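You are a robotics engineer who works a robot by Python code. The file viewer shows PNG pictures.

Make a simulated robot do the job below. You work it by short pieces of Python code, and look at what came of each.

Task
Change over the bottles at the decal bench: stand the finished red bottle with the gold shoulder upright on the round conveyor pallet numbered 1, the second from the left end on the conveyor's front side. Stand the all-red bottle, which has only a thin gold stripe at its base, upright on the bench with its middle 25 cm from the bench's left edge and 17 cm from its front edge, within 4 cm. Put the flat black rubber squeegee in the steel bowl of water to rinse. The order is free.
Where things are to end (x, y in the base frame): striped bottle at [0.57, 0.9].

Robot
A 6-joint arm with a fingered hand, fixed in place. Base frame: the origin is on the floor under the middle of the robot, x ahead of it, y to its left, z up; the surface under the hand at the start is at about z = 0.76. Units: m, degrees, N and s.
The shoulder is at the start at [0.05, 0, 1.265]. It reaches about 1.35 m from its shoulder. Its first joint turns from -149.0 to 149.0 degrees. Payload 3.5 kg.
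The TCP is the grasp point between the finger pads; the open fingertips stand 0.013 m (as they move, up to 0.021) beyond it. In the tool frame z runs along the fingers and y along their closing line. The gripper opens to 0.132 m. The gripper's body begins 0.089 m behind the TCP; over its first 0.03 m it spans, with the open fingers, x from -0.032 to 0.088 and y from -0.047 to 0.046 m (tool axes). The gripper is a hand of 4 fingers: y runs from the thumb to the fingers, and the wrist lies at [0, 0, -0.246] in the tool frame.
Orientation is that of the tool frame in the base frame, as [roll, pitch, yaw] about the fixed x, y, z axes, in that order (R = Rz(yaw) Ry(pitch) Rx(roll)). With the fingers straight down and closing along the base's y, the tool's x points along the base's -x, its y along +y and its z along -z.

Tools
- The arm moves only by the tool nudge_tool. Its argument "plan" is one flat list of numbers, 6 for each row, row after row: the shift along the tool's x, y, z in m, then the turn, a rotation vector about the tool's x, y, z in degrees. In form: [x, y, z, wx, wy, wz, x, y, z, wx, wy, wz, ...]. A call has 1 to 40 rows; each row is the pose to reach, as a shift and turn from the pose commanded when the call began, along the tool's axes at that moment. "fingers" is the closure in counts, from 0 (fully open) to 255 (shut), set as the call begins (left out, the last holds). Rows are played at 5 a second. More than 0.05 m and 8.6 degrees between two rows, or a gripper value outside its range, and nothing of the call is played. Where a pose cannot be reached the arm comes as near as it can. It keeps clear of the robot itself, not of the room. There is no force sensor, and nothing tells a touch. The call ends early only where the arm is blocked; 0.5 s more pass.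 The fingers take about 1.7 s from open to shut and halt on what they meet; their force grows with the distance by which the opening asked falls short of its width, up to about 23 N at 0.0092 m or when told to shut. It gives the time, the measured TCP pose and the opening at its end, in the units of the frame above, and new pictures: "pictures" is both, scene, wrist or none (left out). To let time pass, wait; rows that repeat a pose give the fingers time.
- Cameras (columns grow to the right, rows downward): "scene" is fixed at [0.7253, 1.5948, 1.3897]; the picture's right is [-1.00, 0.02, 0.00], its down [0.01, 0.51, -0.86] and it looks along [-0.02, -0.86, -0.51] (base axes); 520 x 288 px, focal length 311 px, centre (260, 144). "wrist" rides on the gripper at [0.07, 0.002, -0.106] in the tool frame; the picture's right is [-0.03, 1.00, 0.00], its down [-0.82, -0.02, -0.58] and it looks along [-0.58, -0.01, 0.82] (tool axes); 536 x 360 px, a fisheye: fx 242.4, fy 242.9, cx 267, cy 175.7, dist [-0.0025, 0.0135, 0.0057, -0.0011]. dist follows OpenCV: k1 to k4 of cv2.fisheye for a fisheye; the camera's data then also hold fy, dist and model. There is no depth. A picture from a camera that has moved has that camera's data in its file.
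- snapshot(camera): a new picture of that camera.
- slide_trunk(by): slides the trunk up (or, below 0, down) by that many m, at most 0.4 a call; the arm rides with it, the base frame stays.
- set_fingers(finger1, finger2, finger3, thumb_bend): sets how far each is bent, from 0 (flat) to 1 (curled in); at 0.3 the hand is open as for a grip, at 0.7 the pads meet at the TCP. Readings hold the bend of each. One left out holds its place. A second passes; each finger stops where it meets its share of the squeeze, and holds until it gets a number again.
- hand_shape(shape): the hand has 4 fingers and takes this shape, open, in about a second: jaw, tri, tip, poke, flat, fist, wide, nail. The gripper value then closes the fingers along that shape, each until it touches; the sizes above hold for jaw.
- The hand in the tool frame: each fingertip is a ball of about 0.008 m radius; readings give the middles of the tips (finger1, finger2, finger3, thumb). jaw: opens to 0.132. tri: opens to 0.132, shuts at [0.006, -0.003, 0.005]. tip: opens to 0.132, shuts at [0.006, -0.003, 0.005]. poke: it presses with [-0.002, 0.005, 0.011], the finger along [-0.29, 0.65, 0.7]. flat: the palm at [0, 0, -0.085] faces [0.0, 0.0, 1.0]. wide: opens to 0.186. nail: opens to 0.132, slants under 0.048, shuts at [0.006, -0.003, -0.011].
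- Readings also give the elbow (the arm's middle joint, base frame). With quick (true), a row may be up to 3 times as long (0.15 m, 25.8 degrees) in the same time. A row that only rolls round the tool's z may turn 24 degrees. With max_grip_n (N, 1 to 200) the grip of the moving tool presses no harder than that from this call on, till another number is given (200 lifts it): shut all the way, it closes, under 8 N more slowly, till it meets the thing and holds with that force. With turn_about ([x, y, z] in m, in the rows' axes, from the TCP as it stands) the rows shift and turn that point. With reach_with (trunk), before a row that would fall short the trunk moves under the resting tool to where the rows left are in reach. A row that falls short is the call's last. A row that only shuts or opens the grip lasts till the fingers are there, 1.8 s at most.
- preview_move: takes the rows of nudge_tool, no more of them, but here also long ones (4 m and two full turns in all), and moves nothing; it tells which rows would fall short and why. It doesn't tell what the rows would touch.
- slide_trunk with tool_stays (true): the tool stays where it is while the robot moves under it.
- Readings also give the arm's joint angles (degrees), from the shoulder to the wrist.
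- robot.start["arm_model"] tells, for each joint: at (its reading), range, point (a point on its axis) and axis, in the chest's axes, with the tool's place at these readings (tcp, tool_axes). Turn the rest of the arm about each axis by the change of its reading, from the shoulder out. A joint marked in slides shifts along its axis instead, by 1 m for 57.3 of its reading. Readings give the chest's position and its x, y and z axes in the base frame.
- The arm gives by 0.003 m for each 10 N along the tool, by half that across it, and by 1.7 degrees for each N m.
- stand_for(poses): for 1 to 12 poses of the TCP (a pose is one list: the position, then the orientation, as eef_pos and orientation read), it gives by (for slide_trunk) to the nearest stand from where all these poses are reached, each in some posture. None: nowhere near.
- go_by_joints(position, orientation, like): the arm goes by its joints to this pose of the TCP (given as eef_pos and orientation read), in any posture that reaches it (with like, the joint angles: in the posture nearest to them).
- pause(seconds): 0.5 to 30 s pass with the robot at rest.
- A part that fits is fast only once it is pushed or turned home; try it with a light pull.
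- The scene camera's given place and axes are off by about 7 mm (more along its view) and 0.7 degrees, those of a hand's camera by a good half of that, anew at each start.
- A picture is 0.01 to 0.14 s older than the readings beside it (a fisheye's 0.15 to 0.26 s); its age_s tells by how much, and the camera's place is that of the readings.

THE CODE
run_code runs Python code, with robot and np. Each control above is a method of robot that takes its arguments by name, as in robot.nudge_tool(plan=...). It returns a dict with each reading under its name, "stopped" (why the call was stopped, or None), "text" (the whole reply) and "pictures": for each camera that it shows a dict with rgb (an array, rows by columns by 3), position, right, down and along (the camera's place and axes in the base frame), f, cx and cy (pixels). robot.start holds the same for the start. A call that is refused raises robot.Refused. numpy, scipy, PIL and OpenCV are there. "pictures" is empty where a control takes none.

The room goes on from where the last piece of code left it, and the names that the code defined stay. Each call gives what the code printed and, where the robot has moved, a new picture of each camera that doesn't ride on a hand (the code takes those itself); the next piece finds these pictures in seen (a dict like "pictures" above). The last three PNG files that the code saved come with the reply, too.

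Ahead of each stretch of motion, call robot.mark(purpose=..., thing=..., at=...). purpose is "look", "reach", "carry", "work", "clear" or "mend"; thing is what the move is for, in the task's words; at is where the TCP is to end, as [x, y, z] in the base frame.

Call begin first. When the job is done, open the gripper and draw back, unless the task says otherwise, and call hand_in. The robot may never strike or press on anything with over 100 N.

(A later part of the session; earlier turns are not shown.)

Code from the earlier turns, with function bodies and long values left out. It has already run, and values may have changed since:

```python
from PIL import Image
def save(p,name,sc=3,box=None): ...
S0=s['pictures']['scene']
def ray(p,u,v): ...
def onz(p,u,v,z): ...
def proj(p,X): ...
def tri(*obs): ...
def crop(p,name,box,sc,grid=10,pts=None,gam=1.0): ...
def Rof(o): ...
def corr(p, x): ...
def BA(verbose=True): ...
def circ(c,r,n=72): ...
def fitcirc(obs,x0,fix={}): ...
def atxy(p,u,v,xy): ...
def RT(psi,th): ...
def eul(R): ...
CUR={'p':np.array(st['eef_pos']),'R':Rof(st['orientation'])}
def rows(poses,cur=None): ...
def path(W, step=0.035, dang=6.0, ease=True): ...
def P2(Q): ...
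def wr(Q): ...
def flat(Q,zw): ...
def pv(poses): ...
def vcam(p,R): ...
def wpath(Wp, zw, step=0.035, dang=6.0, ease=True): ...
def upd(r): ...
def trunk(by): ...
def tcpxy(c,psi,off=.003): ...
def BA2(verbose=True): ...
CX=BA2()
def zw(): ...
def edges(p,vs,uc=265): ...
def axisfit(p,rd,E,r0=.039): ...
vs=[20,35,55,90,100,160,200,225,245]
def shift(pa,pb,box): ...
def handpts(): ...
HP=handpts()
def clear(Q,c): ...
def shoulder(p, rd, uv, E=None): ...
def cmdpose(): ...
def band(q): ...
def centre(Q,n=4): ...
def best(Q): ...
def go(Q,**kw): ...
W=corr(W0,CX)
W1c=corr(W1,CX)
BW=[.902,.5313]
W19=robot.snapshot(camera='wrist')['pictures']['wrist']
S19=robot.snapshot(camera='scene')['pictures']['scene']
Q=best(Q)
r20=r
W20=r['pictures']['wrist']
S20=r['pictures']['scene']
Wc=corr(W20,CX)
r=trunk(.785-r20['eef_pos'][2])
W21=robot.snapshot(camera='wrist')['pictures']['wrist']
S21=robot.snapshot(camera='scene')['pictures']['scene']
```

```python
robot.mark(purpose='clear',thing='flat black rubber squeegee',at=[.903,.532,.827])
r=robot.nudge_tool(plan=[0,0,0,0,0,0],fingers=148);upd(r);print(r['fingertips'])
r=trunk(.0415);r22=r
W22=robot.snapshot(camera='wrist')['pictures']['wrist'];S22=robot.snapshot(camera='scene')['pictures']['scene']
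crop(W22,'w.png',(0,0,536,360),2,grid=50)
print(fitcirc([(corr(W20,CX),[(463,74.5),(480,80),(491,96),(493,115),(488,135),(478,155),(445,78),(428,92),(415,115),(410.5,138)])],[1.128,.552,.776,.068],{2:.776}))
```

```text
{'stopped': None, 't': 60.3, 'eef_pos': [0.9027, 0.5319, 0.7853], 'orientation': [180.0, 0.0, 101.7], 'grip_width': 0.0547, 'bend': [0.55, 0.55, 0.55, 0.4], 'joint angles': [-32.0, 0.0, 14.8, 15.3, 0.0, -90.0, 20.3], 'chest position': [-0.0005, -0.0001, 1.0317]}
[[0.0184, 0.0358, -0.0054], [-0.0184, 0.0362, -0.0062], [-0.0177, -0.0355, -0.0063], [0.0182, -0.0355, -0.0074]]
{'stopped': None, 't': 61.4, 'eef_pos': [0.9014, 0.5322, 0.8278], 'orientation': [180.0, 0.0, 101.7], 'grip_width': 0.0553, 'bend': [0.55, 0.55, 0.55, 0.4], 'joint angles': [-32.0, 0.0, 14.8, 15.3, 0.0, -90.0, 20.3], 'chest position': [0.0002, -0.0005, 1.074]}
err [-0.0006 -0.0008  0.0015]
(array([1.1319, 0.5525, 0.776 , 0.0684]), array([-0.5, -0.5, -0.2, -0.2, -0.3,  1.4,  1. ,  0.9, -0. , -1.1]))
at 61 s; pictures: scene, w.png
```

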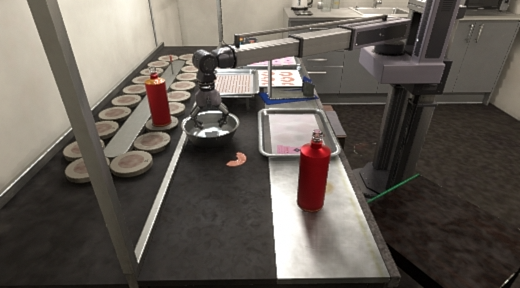

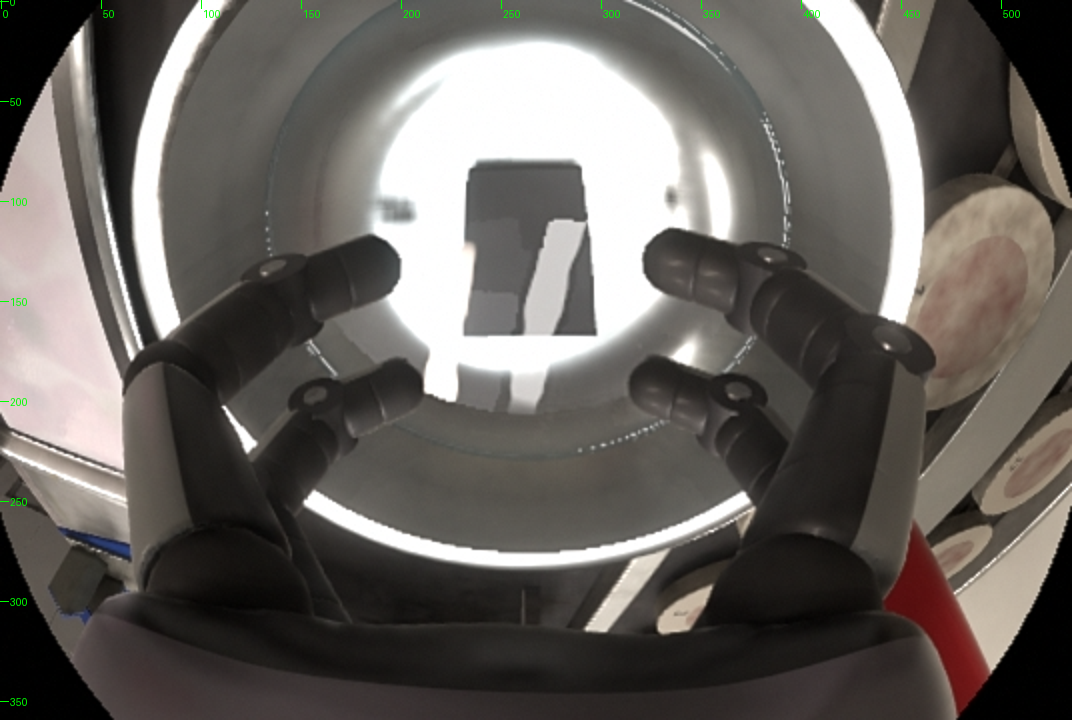

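```python
CUR['p'],CUR['R']=cmdpose();print(CUR['p'],eul(CUR['R']),zw())
G2=np.array([1.127,.402]);PS=-15;TH=42.5
d=np.array([np.cos(np.radians(PS)),np.sin(np.radians(PS))]);pre=G2-.105*d
Q=wpath([[CUR['p'][0],CUR['p'][1],-78.4,90],[.908,.522,-62,70],[.935,.485,-40,52],[pre[0],pre[1],PS,TH]],zw(),step=.03,dang=6.5)
HB=np.vstack([HP,[[.018,s*.036,-.006] for s in (-1,1)],[[.08,0,-.095],[.08,0,-.115]],[[sx*.025,sy*.036,-.09] for sx in (-1,1) for sy in (-1,1)]])
rim=circ([*BW,.834],.106,180)
def rimclear(Q):return np.array([np.linalg.norm((p+HB@R.T)[:,None]-rim[None],axis=2).min()-.011-.005 for p,R in P2(Q)]).round(3)
print(len(Q),rimclear(Q),clear(Q,G2),Q[:,2].round(3),wr(Q)[:,:2].round(2).T)
```

```text
[0.9021 0.5319 0.8271] [-179.9995    0.0023  101.6002] 1.0731000043189511
15 [0.014 0.014 0.012 0.011 0.011 0.014 0.015 0.013 0.014 0.018 0.027 0.031
 0.038 0.045 0.048] [0.147 0.148 0.149 0.15  0.15  0.15  0.147 0.143 0.137 0.13  0.118 0.102
 0.084 0.071 0.066] [0.827 0.829 0.832 0.837 0.843 0.85  0.858 0.867 0.875 0.883 0.89  0.897
 0.903 0.906 0.907] [[ 1.01  1.01  1.02  1.02  1.01  1.01  1.    0.99  0.97  0.96  0.95  0.94
   0.93  0.93  0.93]
 [32.49 33.42 34.42 35.33 36.16 36.82 37.25 37.43 37.32 36.85 35.89 34.45
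  32.64 31.36 30.75]]
at 61 s; pictures: scene
```

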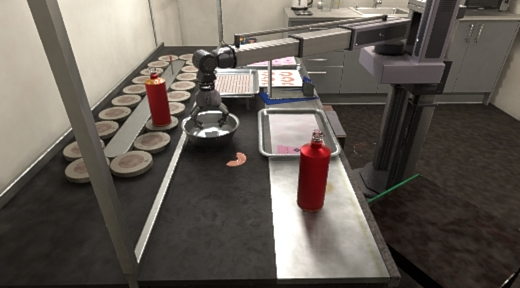

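```python
gx2=tcpxy(G2,PS,.003)
Q=wpath([[CUR['p'][0],CUR['p'][1],-78.4,90],[.904,.528,-62,69],[.925,.497,-41,51],[1.02,.432,-17,TH],[gx2[0],gx2[1],PS,TH]],zw(),step=.028,dang=6.5)
print(len(Q),rimclear(Q),clear(Q,G2))
assert rimclear(Q).min()>.011 and clear(Q,G2).min()>.012
Q=best(Q)
robot.mark(purpose='mend',thing='red bottle with the gold shoulder',at=[float(gx2[0]),float(gx2[1]),.906])
r=go(Q,fingers=0,max_grip_n=200,pictures='both');r23=r
W23=r['pictures']['wrist'];print(axisfit(W23,r,edges(W23,vs)))
crop(W23,'w.png',(0,0,536,360),2,grid=50)
```

```text
19 [0.014 0.014 0.013 0.013 0.015 0.016 0.017 0.019 0.02  0.023 0.029 0.036
 0.039 0.047 0.062 0.063 0.063 0.067 0.069] [0.147 0.149 0.152 0.155 0.158 0.159 0.158 0.154 0.149 0.141 0.128 0.11
 0.091 0.069 0.048 0.031 0.023 0.021 0.016]
ok offsets [-0.002   0.0015]
{'stopped': None, 't': 65.7, 'eef_pos': [1.1249, 0.4035, 0.907], 'orientation': [-179.8, 47.3, 164.9], 'grip_width': 0.1317, 'bend': [0.3, 0.3, 0.3, 0.3], 'joint angles': [-26.6, 0.0, 14.9, 15.3, -36.0, -56.9, -37.1], 'chest position': [-0.0001, -0.0007, 1.0739]}
err [0.0008 0.0007 0.0003]
(array([ 0.0037, -0.0011]), array([ 0.4434, -0.0871]), array([-0. ,  0.1,  0.4, -0.2, -3.6, -0.2, -0.7,  0. ,  0.9,  0.5,  0.4,
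       -0. ,  0.9,  0.1, -0.5, -0.1, -0.2, -0.1]))
at 66 s; pictures: scene, w.png
```

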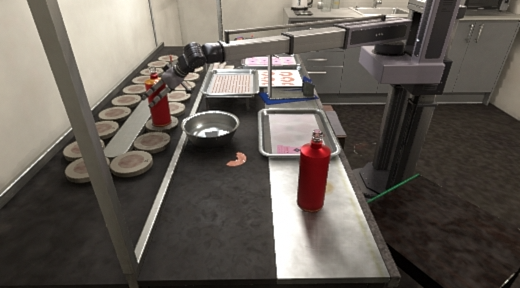

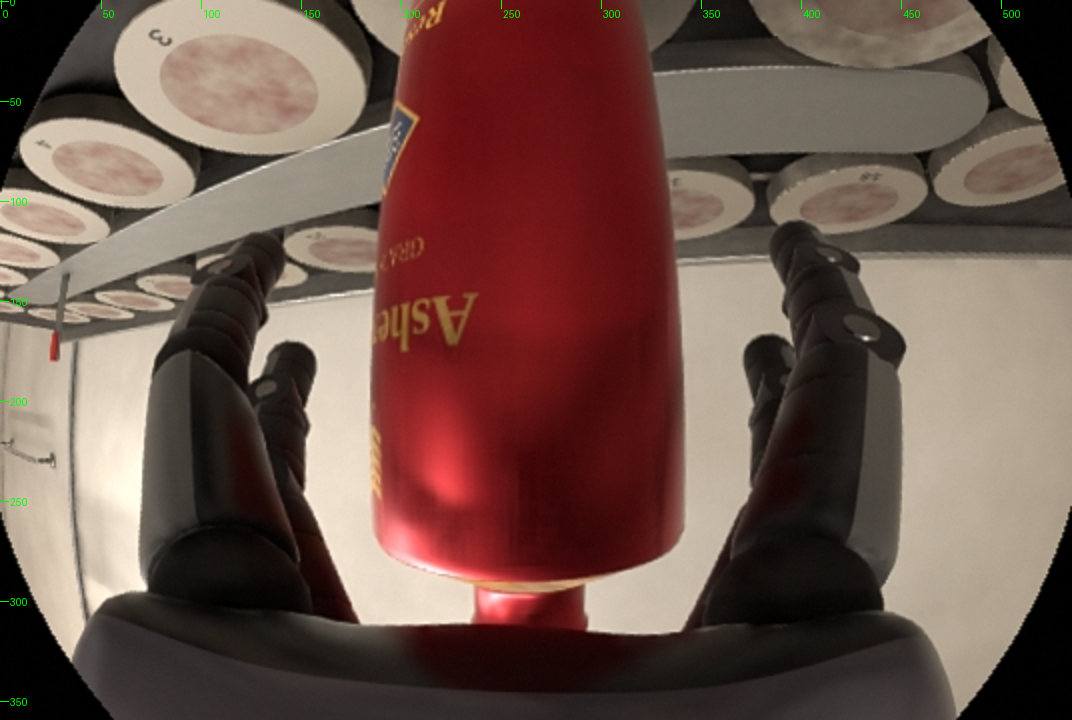

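```python
r=robot.hand_shape(shape='jaw');upd(r)
r=robot.nudge_tool(plan=[0,0,0,0,0,0],fingers=255,max_grip_n=200,pictures='wrist');upd(r);print(r['fingertips'])
W24=r['pictures']['wrist'];r24=r
assert r['grip_width']<.073
r=trunk(.03);r25=r;print(r['fingertips'])
W25=robot.snapshot(camera='wrist')['pictures']['wrist']
print(axisfit(W24,r24,edges(W24,vs))[:2],axisfit(W25,r25,edges(W25,vs))[:2],shift(W24,W25,(195,135,250,180)))
crop(W25,'w.png',(0,0,536,360),2,grid=50)
```

```text
{'stopped': None, 't': 66.6, 'eef_pos': [1.1246, 0.4035, 0.9071], 'orientation': [-179.8, 47.5, 165.0], 'grip_width': 0.1317, 'bend': [0.3, 0.3, 0.3, 0.3], 'joint angles': [-26.7, 0.0, 14.9, 15.3, -36.0, -56.9, -37.1], 'chest position': [-0.0001, -0.0007, 1.0739]}
{'stopped': None, 't': 70.1, 'eef_pos': [1.1246, 0.4036, 0.9068], 'orientation': [-179.8, 47.3, 164.9], 'grip_width': 0.0689, 'bend': [0.49, 0.49, 0.49, 0.49], 'joint angles': [-26.6, 0.0, 14.9, 15.3, -36.0, -56.9, -37.1], 'chest position': [-0.0001, -0.0007, 1.0739]}
[[0.0179, 0.0429, 0.0046], [-0.0184, 0.0428, 0.0045], [-0.0177, -0.043, 0.0045], [0.0178, -0.042, 0.004]]
{'stopped': None, 't': 71.1, 'eef_pos': [1.1259, 0.4035, 0.9361], 'orientation': [-179.8, 47.4, 164.8], 'grip_width': 0.0687, 'bend': [0.49, 0.49, 0.49, 0.49], 'joint angles': [-26.7, 0.0, 14.9, 15.3, -36.1, -56.9, -37.1], 'chest position': [0.0007, -0.0009, 1.1043]}
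err [ 0.0018  0.0007 -0.0006]
[[0.0179, 0.0429, 0.0046], [-0.0178, 0.0422, 0.005], [-0.0177, -0.043, 0.0045], [0.0189, -0.0425, 0.0044]]
(array([ 0.0024, -0.0013]), array([-0.3426, -0.095 ])) (array([ 0.0006, -0.001 ]), array([-0.1467,  0.1569])) (0.994, array([-0.0867, -2.0461], dtype=float32))
at 71 s; pictures: scene, w.png
```

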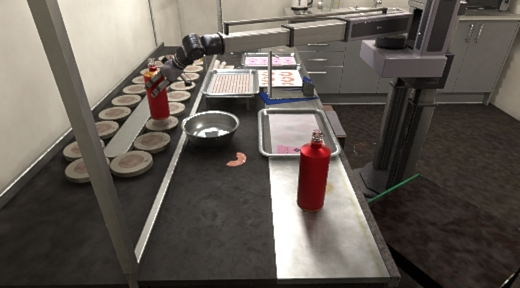

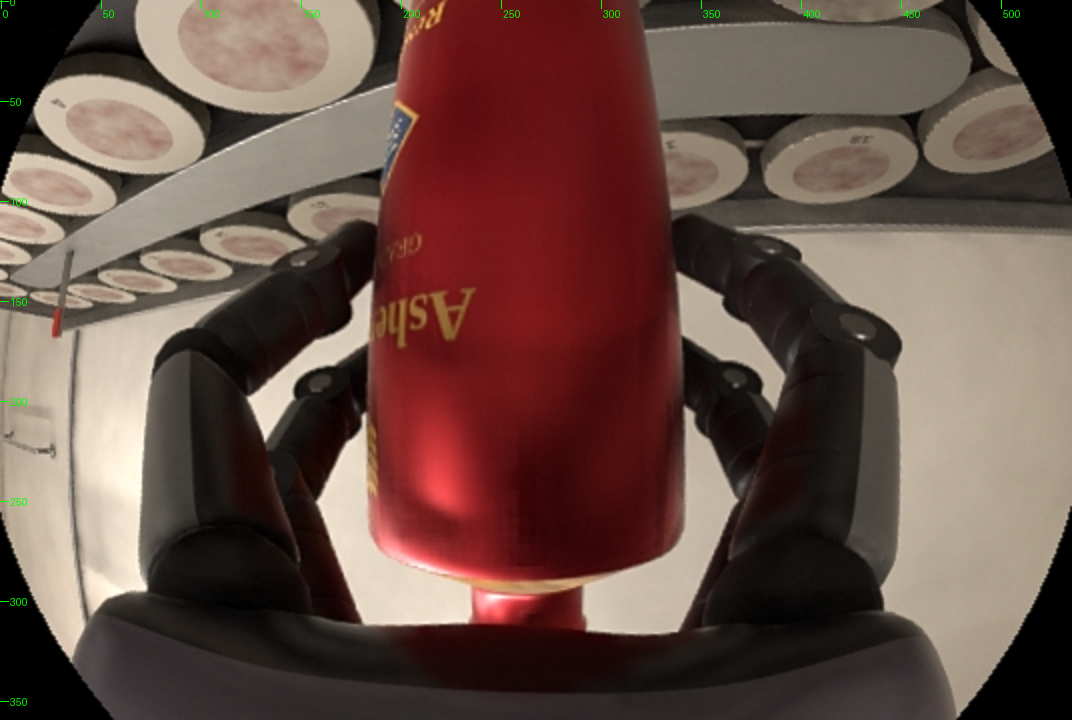

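```python
robot.mark(purpose='carry',thing='red bottle with the gold shoulder',at=[1.128,.5525,.9065])
CUR['p'],CUR['R']=cmdpose();print(CUR['p'],eul(CUR['R']),zw())
Q=wpath([[CUR['p'][0],CUR['p'][1],PS,TH],[1.128,.5525,0,43.7]],zw(),step=.03)
Q=best(Q)
r=go(Q,pictures='wrist');r26=r;W26=r['pictures']['wrist']
assert abs(r['eef_pos'][1]-.5525)<.005
print(axisfit(W26,r,edges(W26,vs))[:2],shift(W24,W26,(195,135,250,180)))
r=trunk(.9065-r['eef_pos'][2]);r27=r
S27=robot.snapshot(camera='scene')['pictures']['scene'];W27=robot.snapshot(camera='wrist')['pictures']['wrist']
print(axisfit(W27,r,edges(W27,vs))[:2],shift(W26,W27,(195,135,250,180)))
crop(W27,'w.png',(0,0,536,360),2,grid=50,gam=.7,pts=proj(corr(W27,CX),circ([1.13,.5525,.776],.068)))
crop(S27,'a.png',(105,60,205,170),9,gam=.8)
```

```text
[1.125  0.4034 0.9361] [179.9988  47.3205 165.0077] 1.1028866349337743
ok offsets [-0.002   0.0025]
{'stopped': None, 't': 72.9, 'eef_pos': [1.1279, 0.5528, 0.9339], 'orientation': [179.8, 46.4, 179.7], 'grip_width': 0.0687, 'bend': [0.49, 0.49, 0.49, 0.49], 'joint angles': [-31.5, 0.0, 16.3, 16.7, -28.6, -51.8, -48.2], 'chest position': [0.0007, -0.0009, 1.1043]}
err [-0.0001  0.0003  0.0007]
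(array([ 0.0035, -0.0017]), array([-0.34  , -0.4981])) (0.993, array([-0.0459, -2.994 ], dtype=float32))
{'stopped': None, 't': 73.8, 'eef_pos': [1.128, 0.552, 0.9074], 'orientation': [179.8, 46.4, 179.7], 'grip_width': 0.0686, 'bend': [0.49, 0.49, 0.49, 0.49], 'joint angles': [-31.5, 0.0, 16.3, 16.7, -28.6, -51.8, -48.2], 'chest position': [0.0006, 0.0007, 1.0752]}
err [ 0.     -0.0005  0.0016]
(array([ 0.0018, -0.0003]), array([-0.7639, -0.5592])) (0.999, array([0.1831, 1.133 ], dtype=float32))
at 74 s; pictures: scene, w.png, a.png
```

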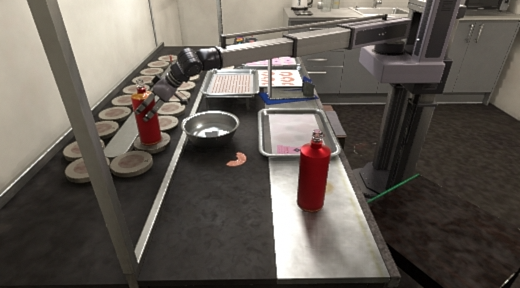

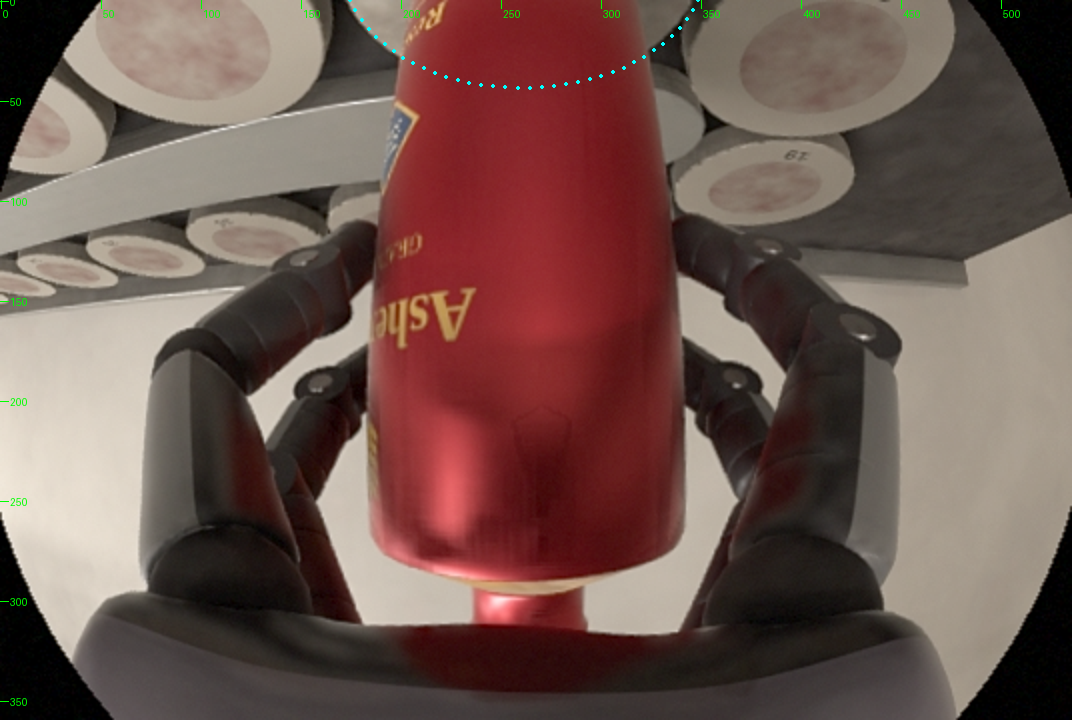

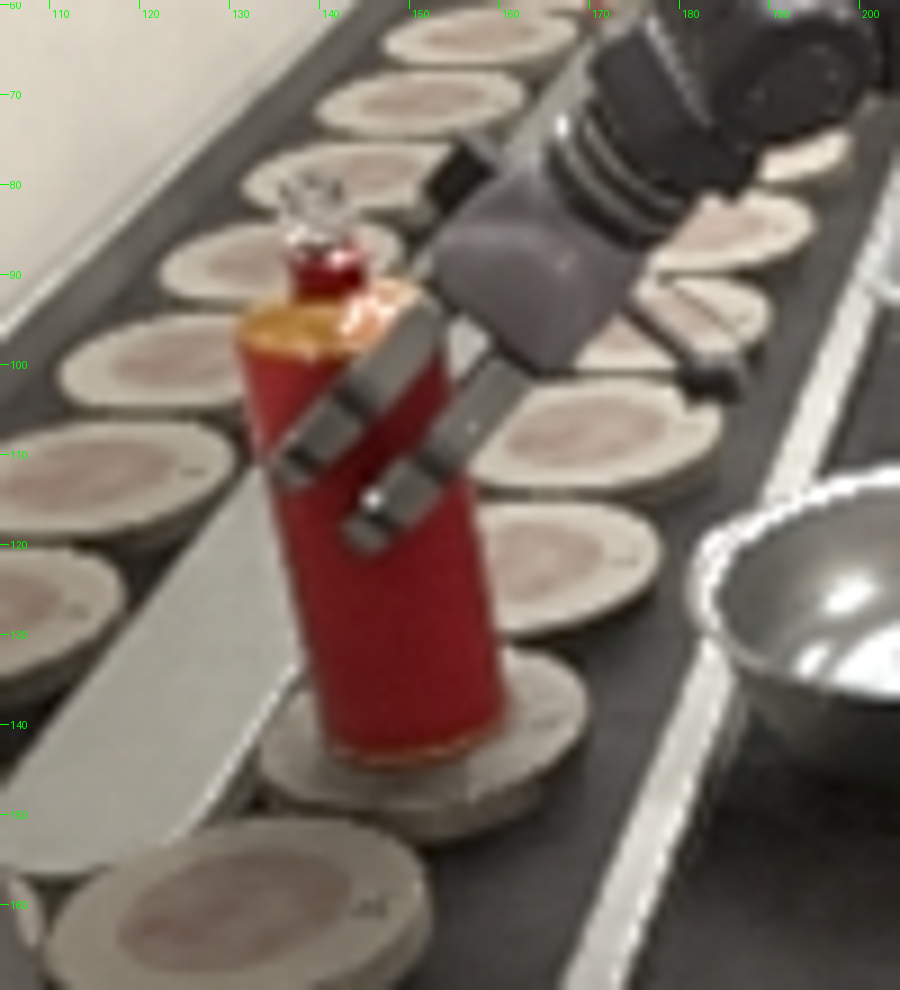

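```python
robot.mark(purpose='clear',thing='red bottle with the gold shoulder',at=[.86,.535,.985])
r=robot.nudge_tool(plan=[0,0,0,0,0,0],fingers=0);upd(r)
assert r['grip_width']>.125
CUR['p'],CUR['R']=cmdpose()
Q=wpath([[CUR['p'][0],CUR['p'][1],0,43.7],[1.03,.551,0,43.7],[.86,.535,0,44]],zw(),step=.038)
print(rimclear(Q).min(),clear(Q,np.array([1.129,.552])).min())
Q=best(Q)
r=go(Q,pictures='wrist');r28=r;W28=r['pictures']['wrist']
r=trunk(.08)
S29=robot.snapshot(camera='scene')['pictures']['scene'];Sc=corr(S29,CX)
crop(W28,'w.png',(0,0,536,360),2,grid=50,gam=.8)
crop(S29,'a.png',(40,20,400,240),4,grid=20,gam=.85,pts=np.vstack([proj(Sc,circ([.57,.9,z],.039,24)) for z in (.761,.945)]+[proj(Sc,circ([1.13,.5525,z],.039,24)) for z in (.776,.96)]))
a=np.asarray(S0['rgb']).astype(float);b=np.asarray(S29['rgb']).astype(float)
Image.fromarray(np.clip(np.abs(a-b)*3,0,255).astype('uint8')).resize((1040,576)).save('d.png')
```

```text
{'stopped': None, 't': 75.6, 'eef_pos': [1.1278, 0.5512, 0.9059], 'orientation': [179.7, 46.4, 179.6], 'grip_width': 0.132, 'bend': [0.3, 0.3, 0.3, 0.3], 'joint angles': [-31.5, 0.0, 16.3, 16.7, -28.6, -51.8, -48.2], 'chest position': [-0.0004, -0.0001, 1.0774]}
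0.04 0.023
ok offsets [-0.002   0.0025]
{'stopped': None, 't': 78.1, 'eef_pos': [0.8597, 0.5352, 0.9057], 'orientation': [180.0, 46.1, 179.8], 'grip_width': 0.132, 'bend': [0.3, 0.3, 0.3, 0.3], 'joint angles': [-40.3, 0.0, 9.8, 10.2, -34.0, -56.7, -39.2], 'chest position': [-0.0004, -0.0001, 1.0773]}
err [-0.0003  0.0002  0.0002]
{'stopped': None, 't': 79.5, 'eef_pos': [0.8607, 0.5354, 0.9833], 'orientation': [-180.0, 46.3, 180.0], 'grip_width': 0.132, 'bend': [0.3, 0.3, 0.3, 0.3], 'joint angles': [-40.2, 0.0, 9.8, 10.2, -34.0, -56.6, -39.2], 'chest position': [-0.0002, -0.0006, 1.1547]}
err [ 0.0007  0.0004 -0.0022]
at 80 s; pictures: scene, w.png, a.png, d.png
```

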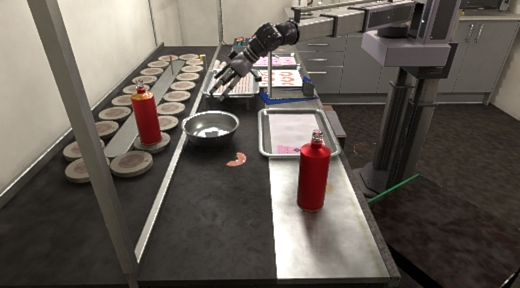

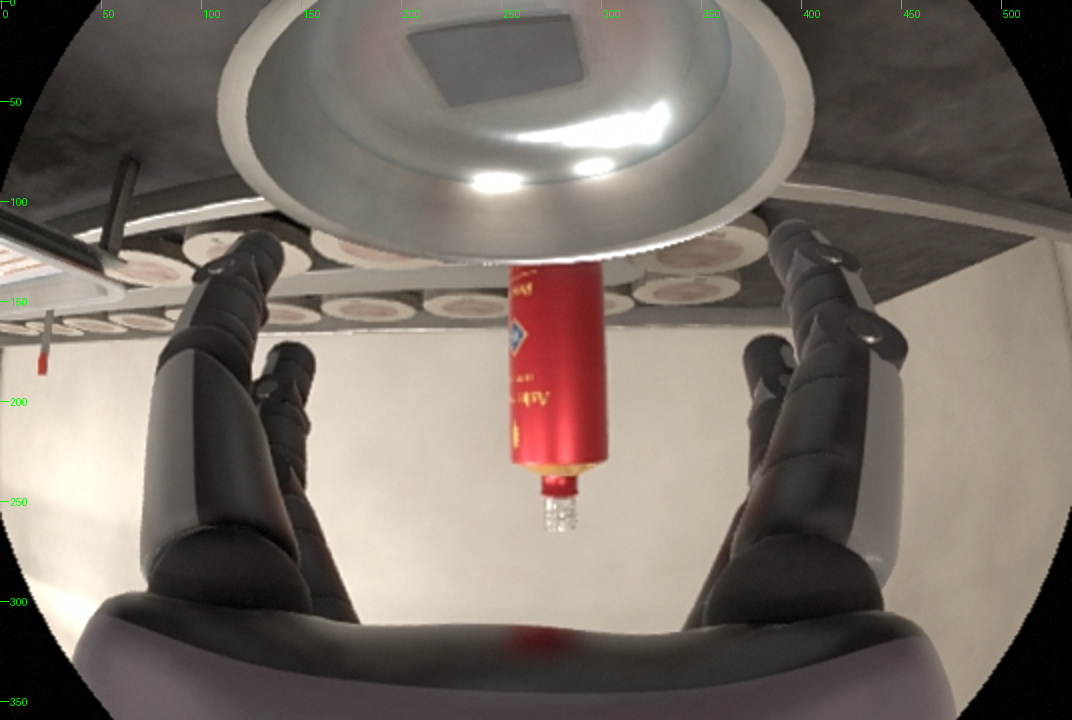

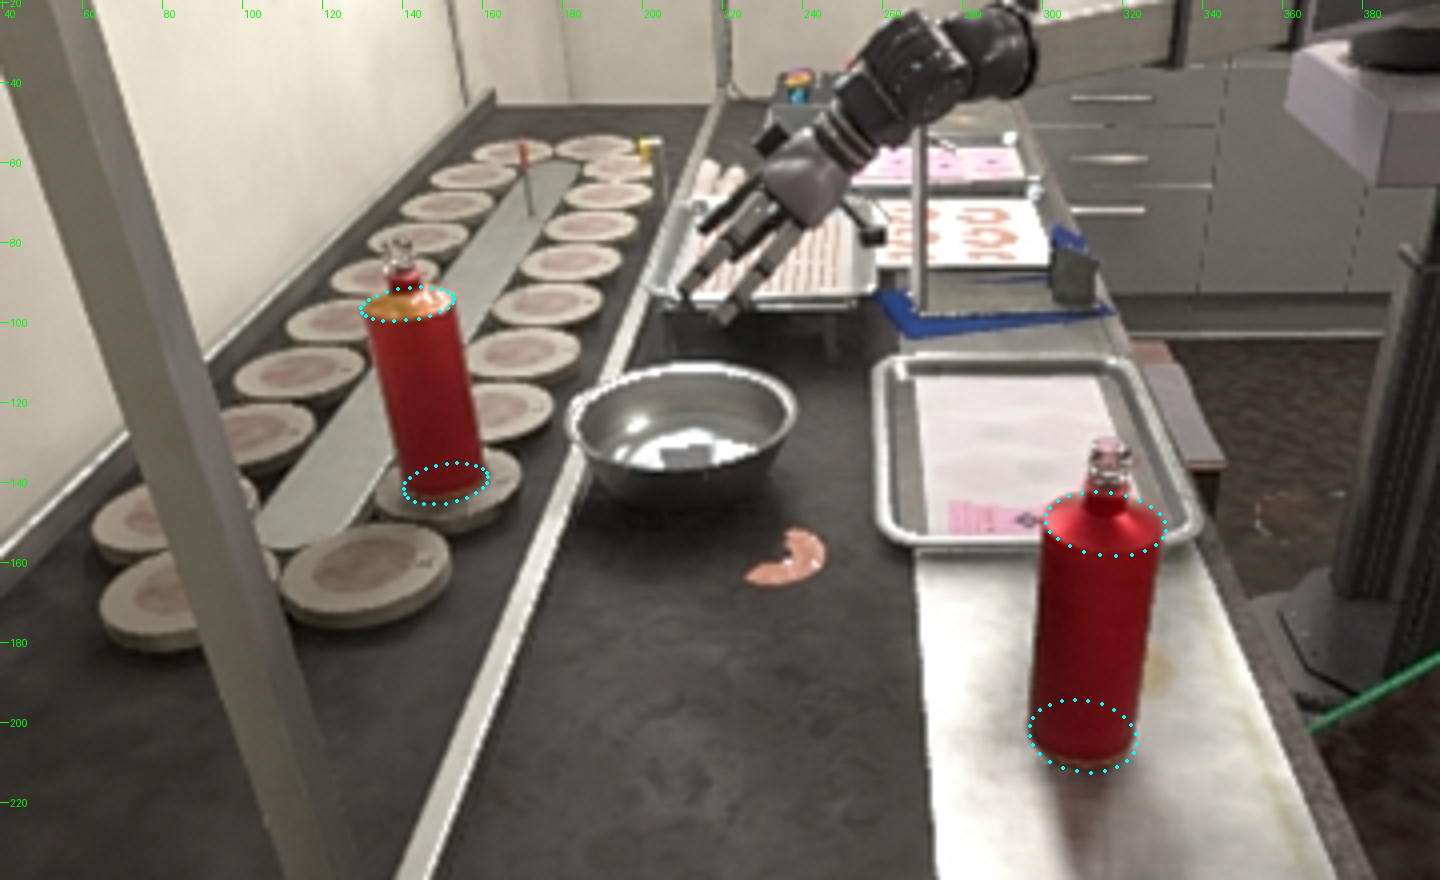

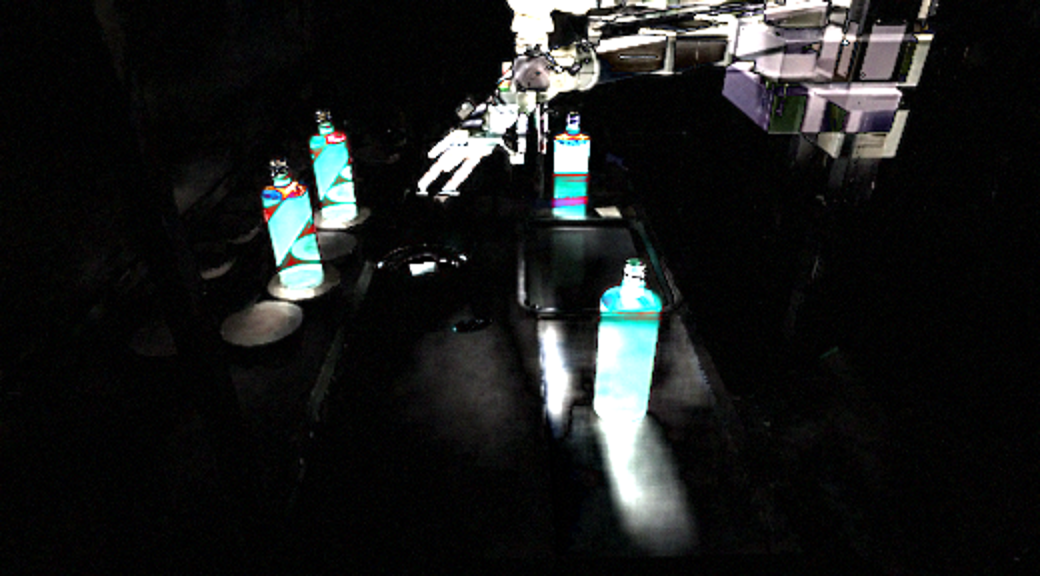

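Request:
hand_in()

```text
Handed in.
```

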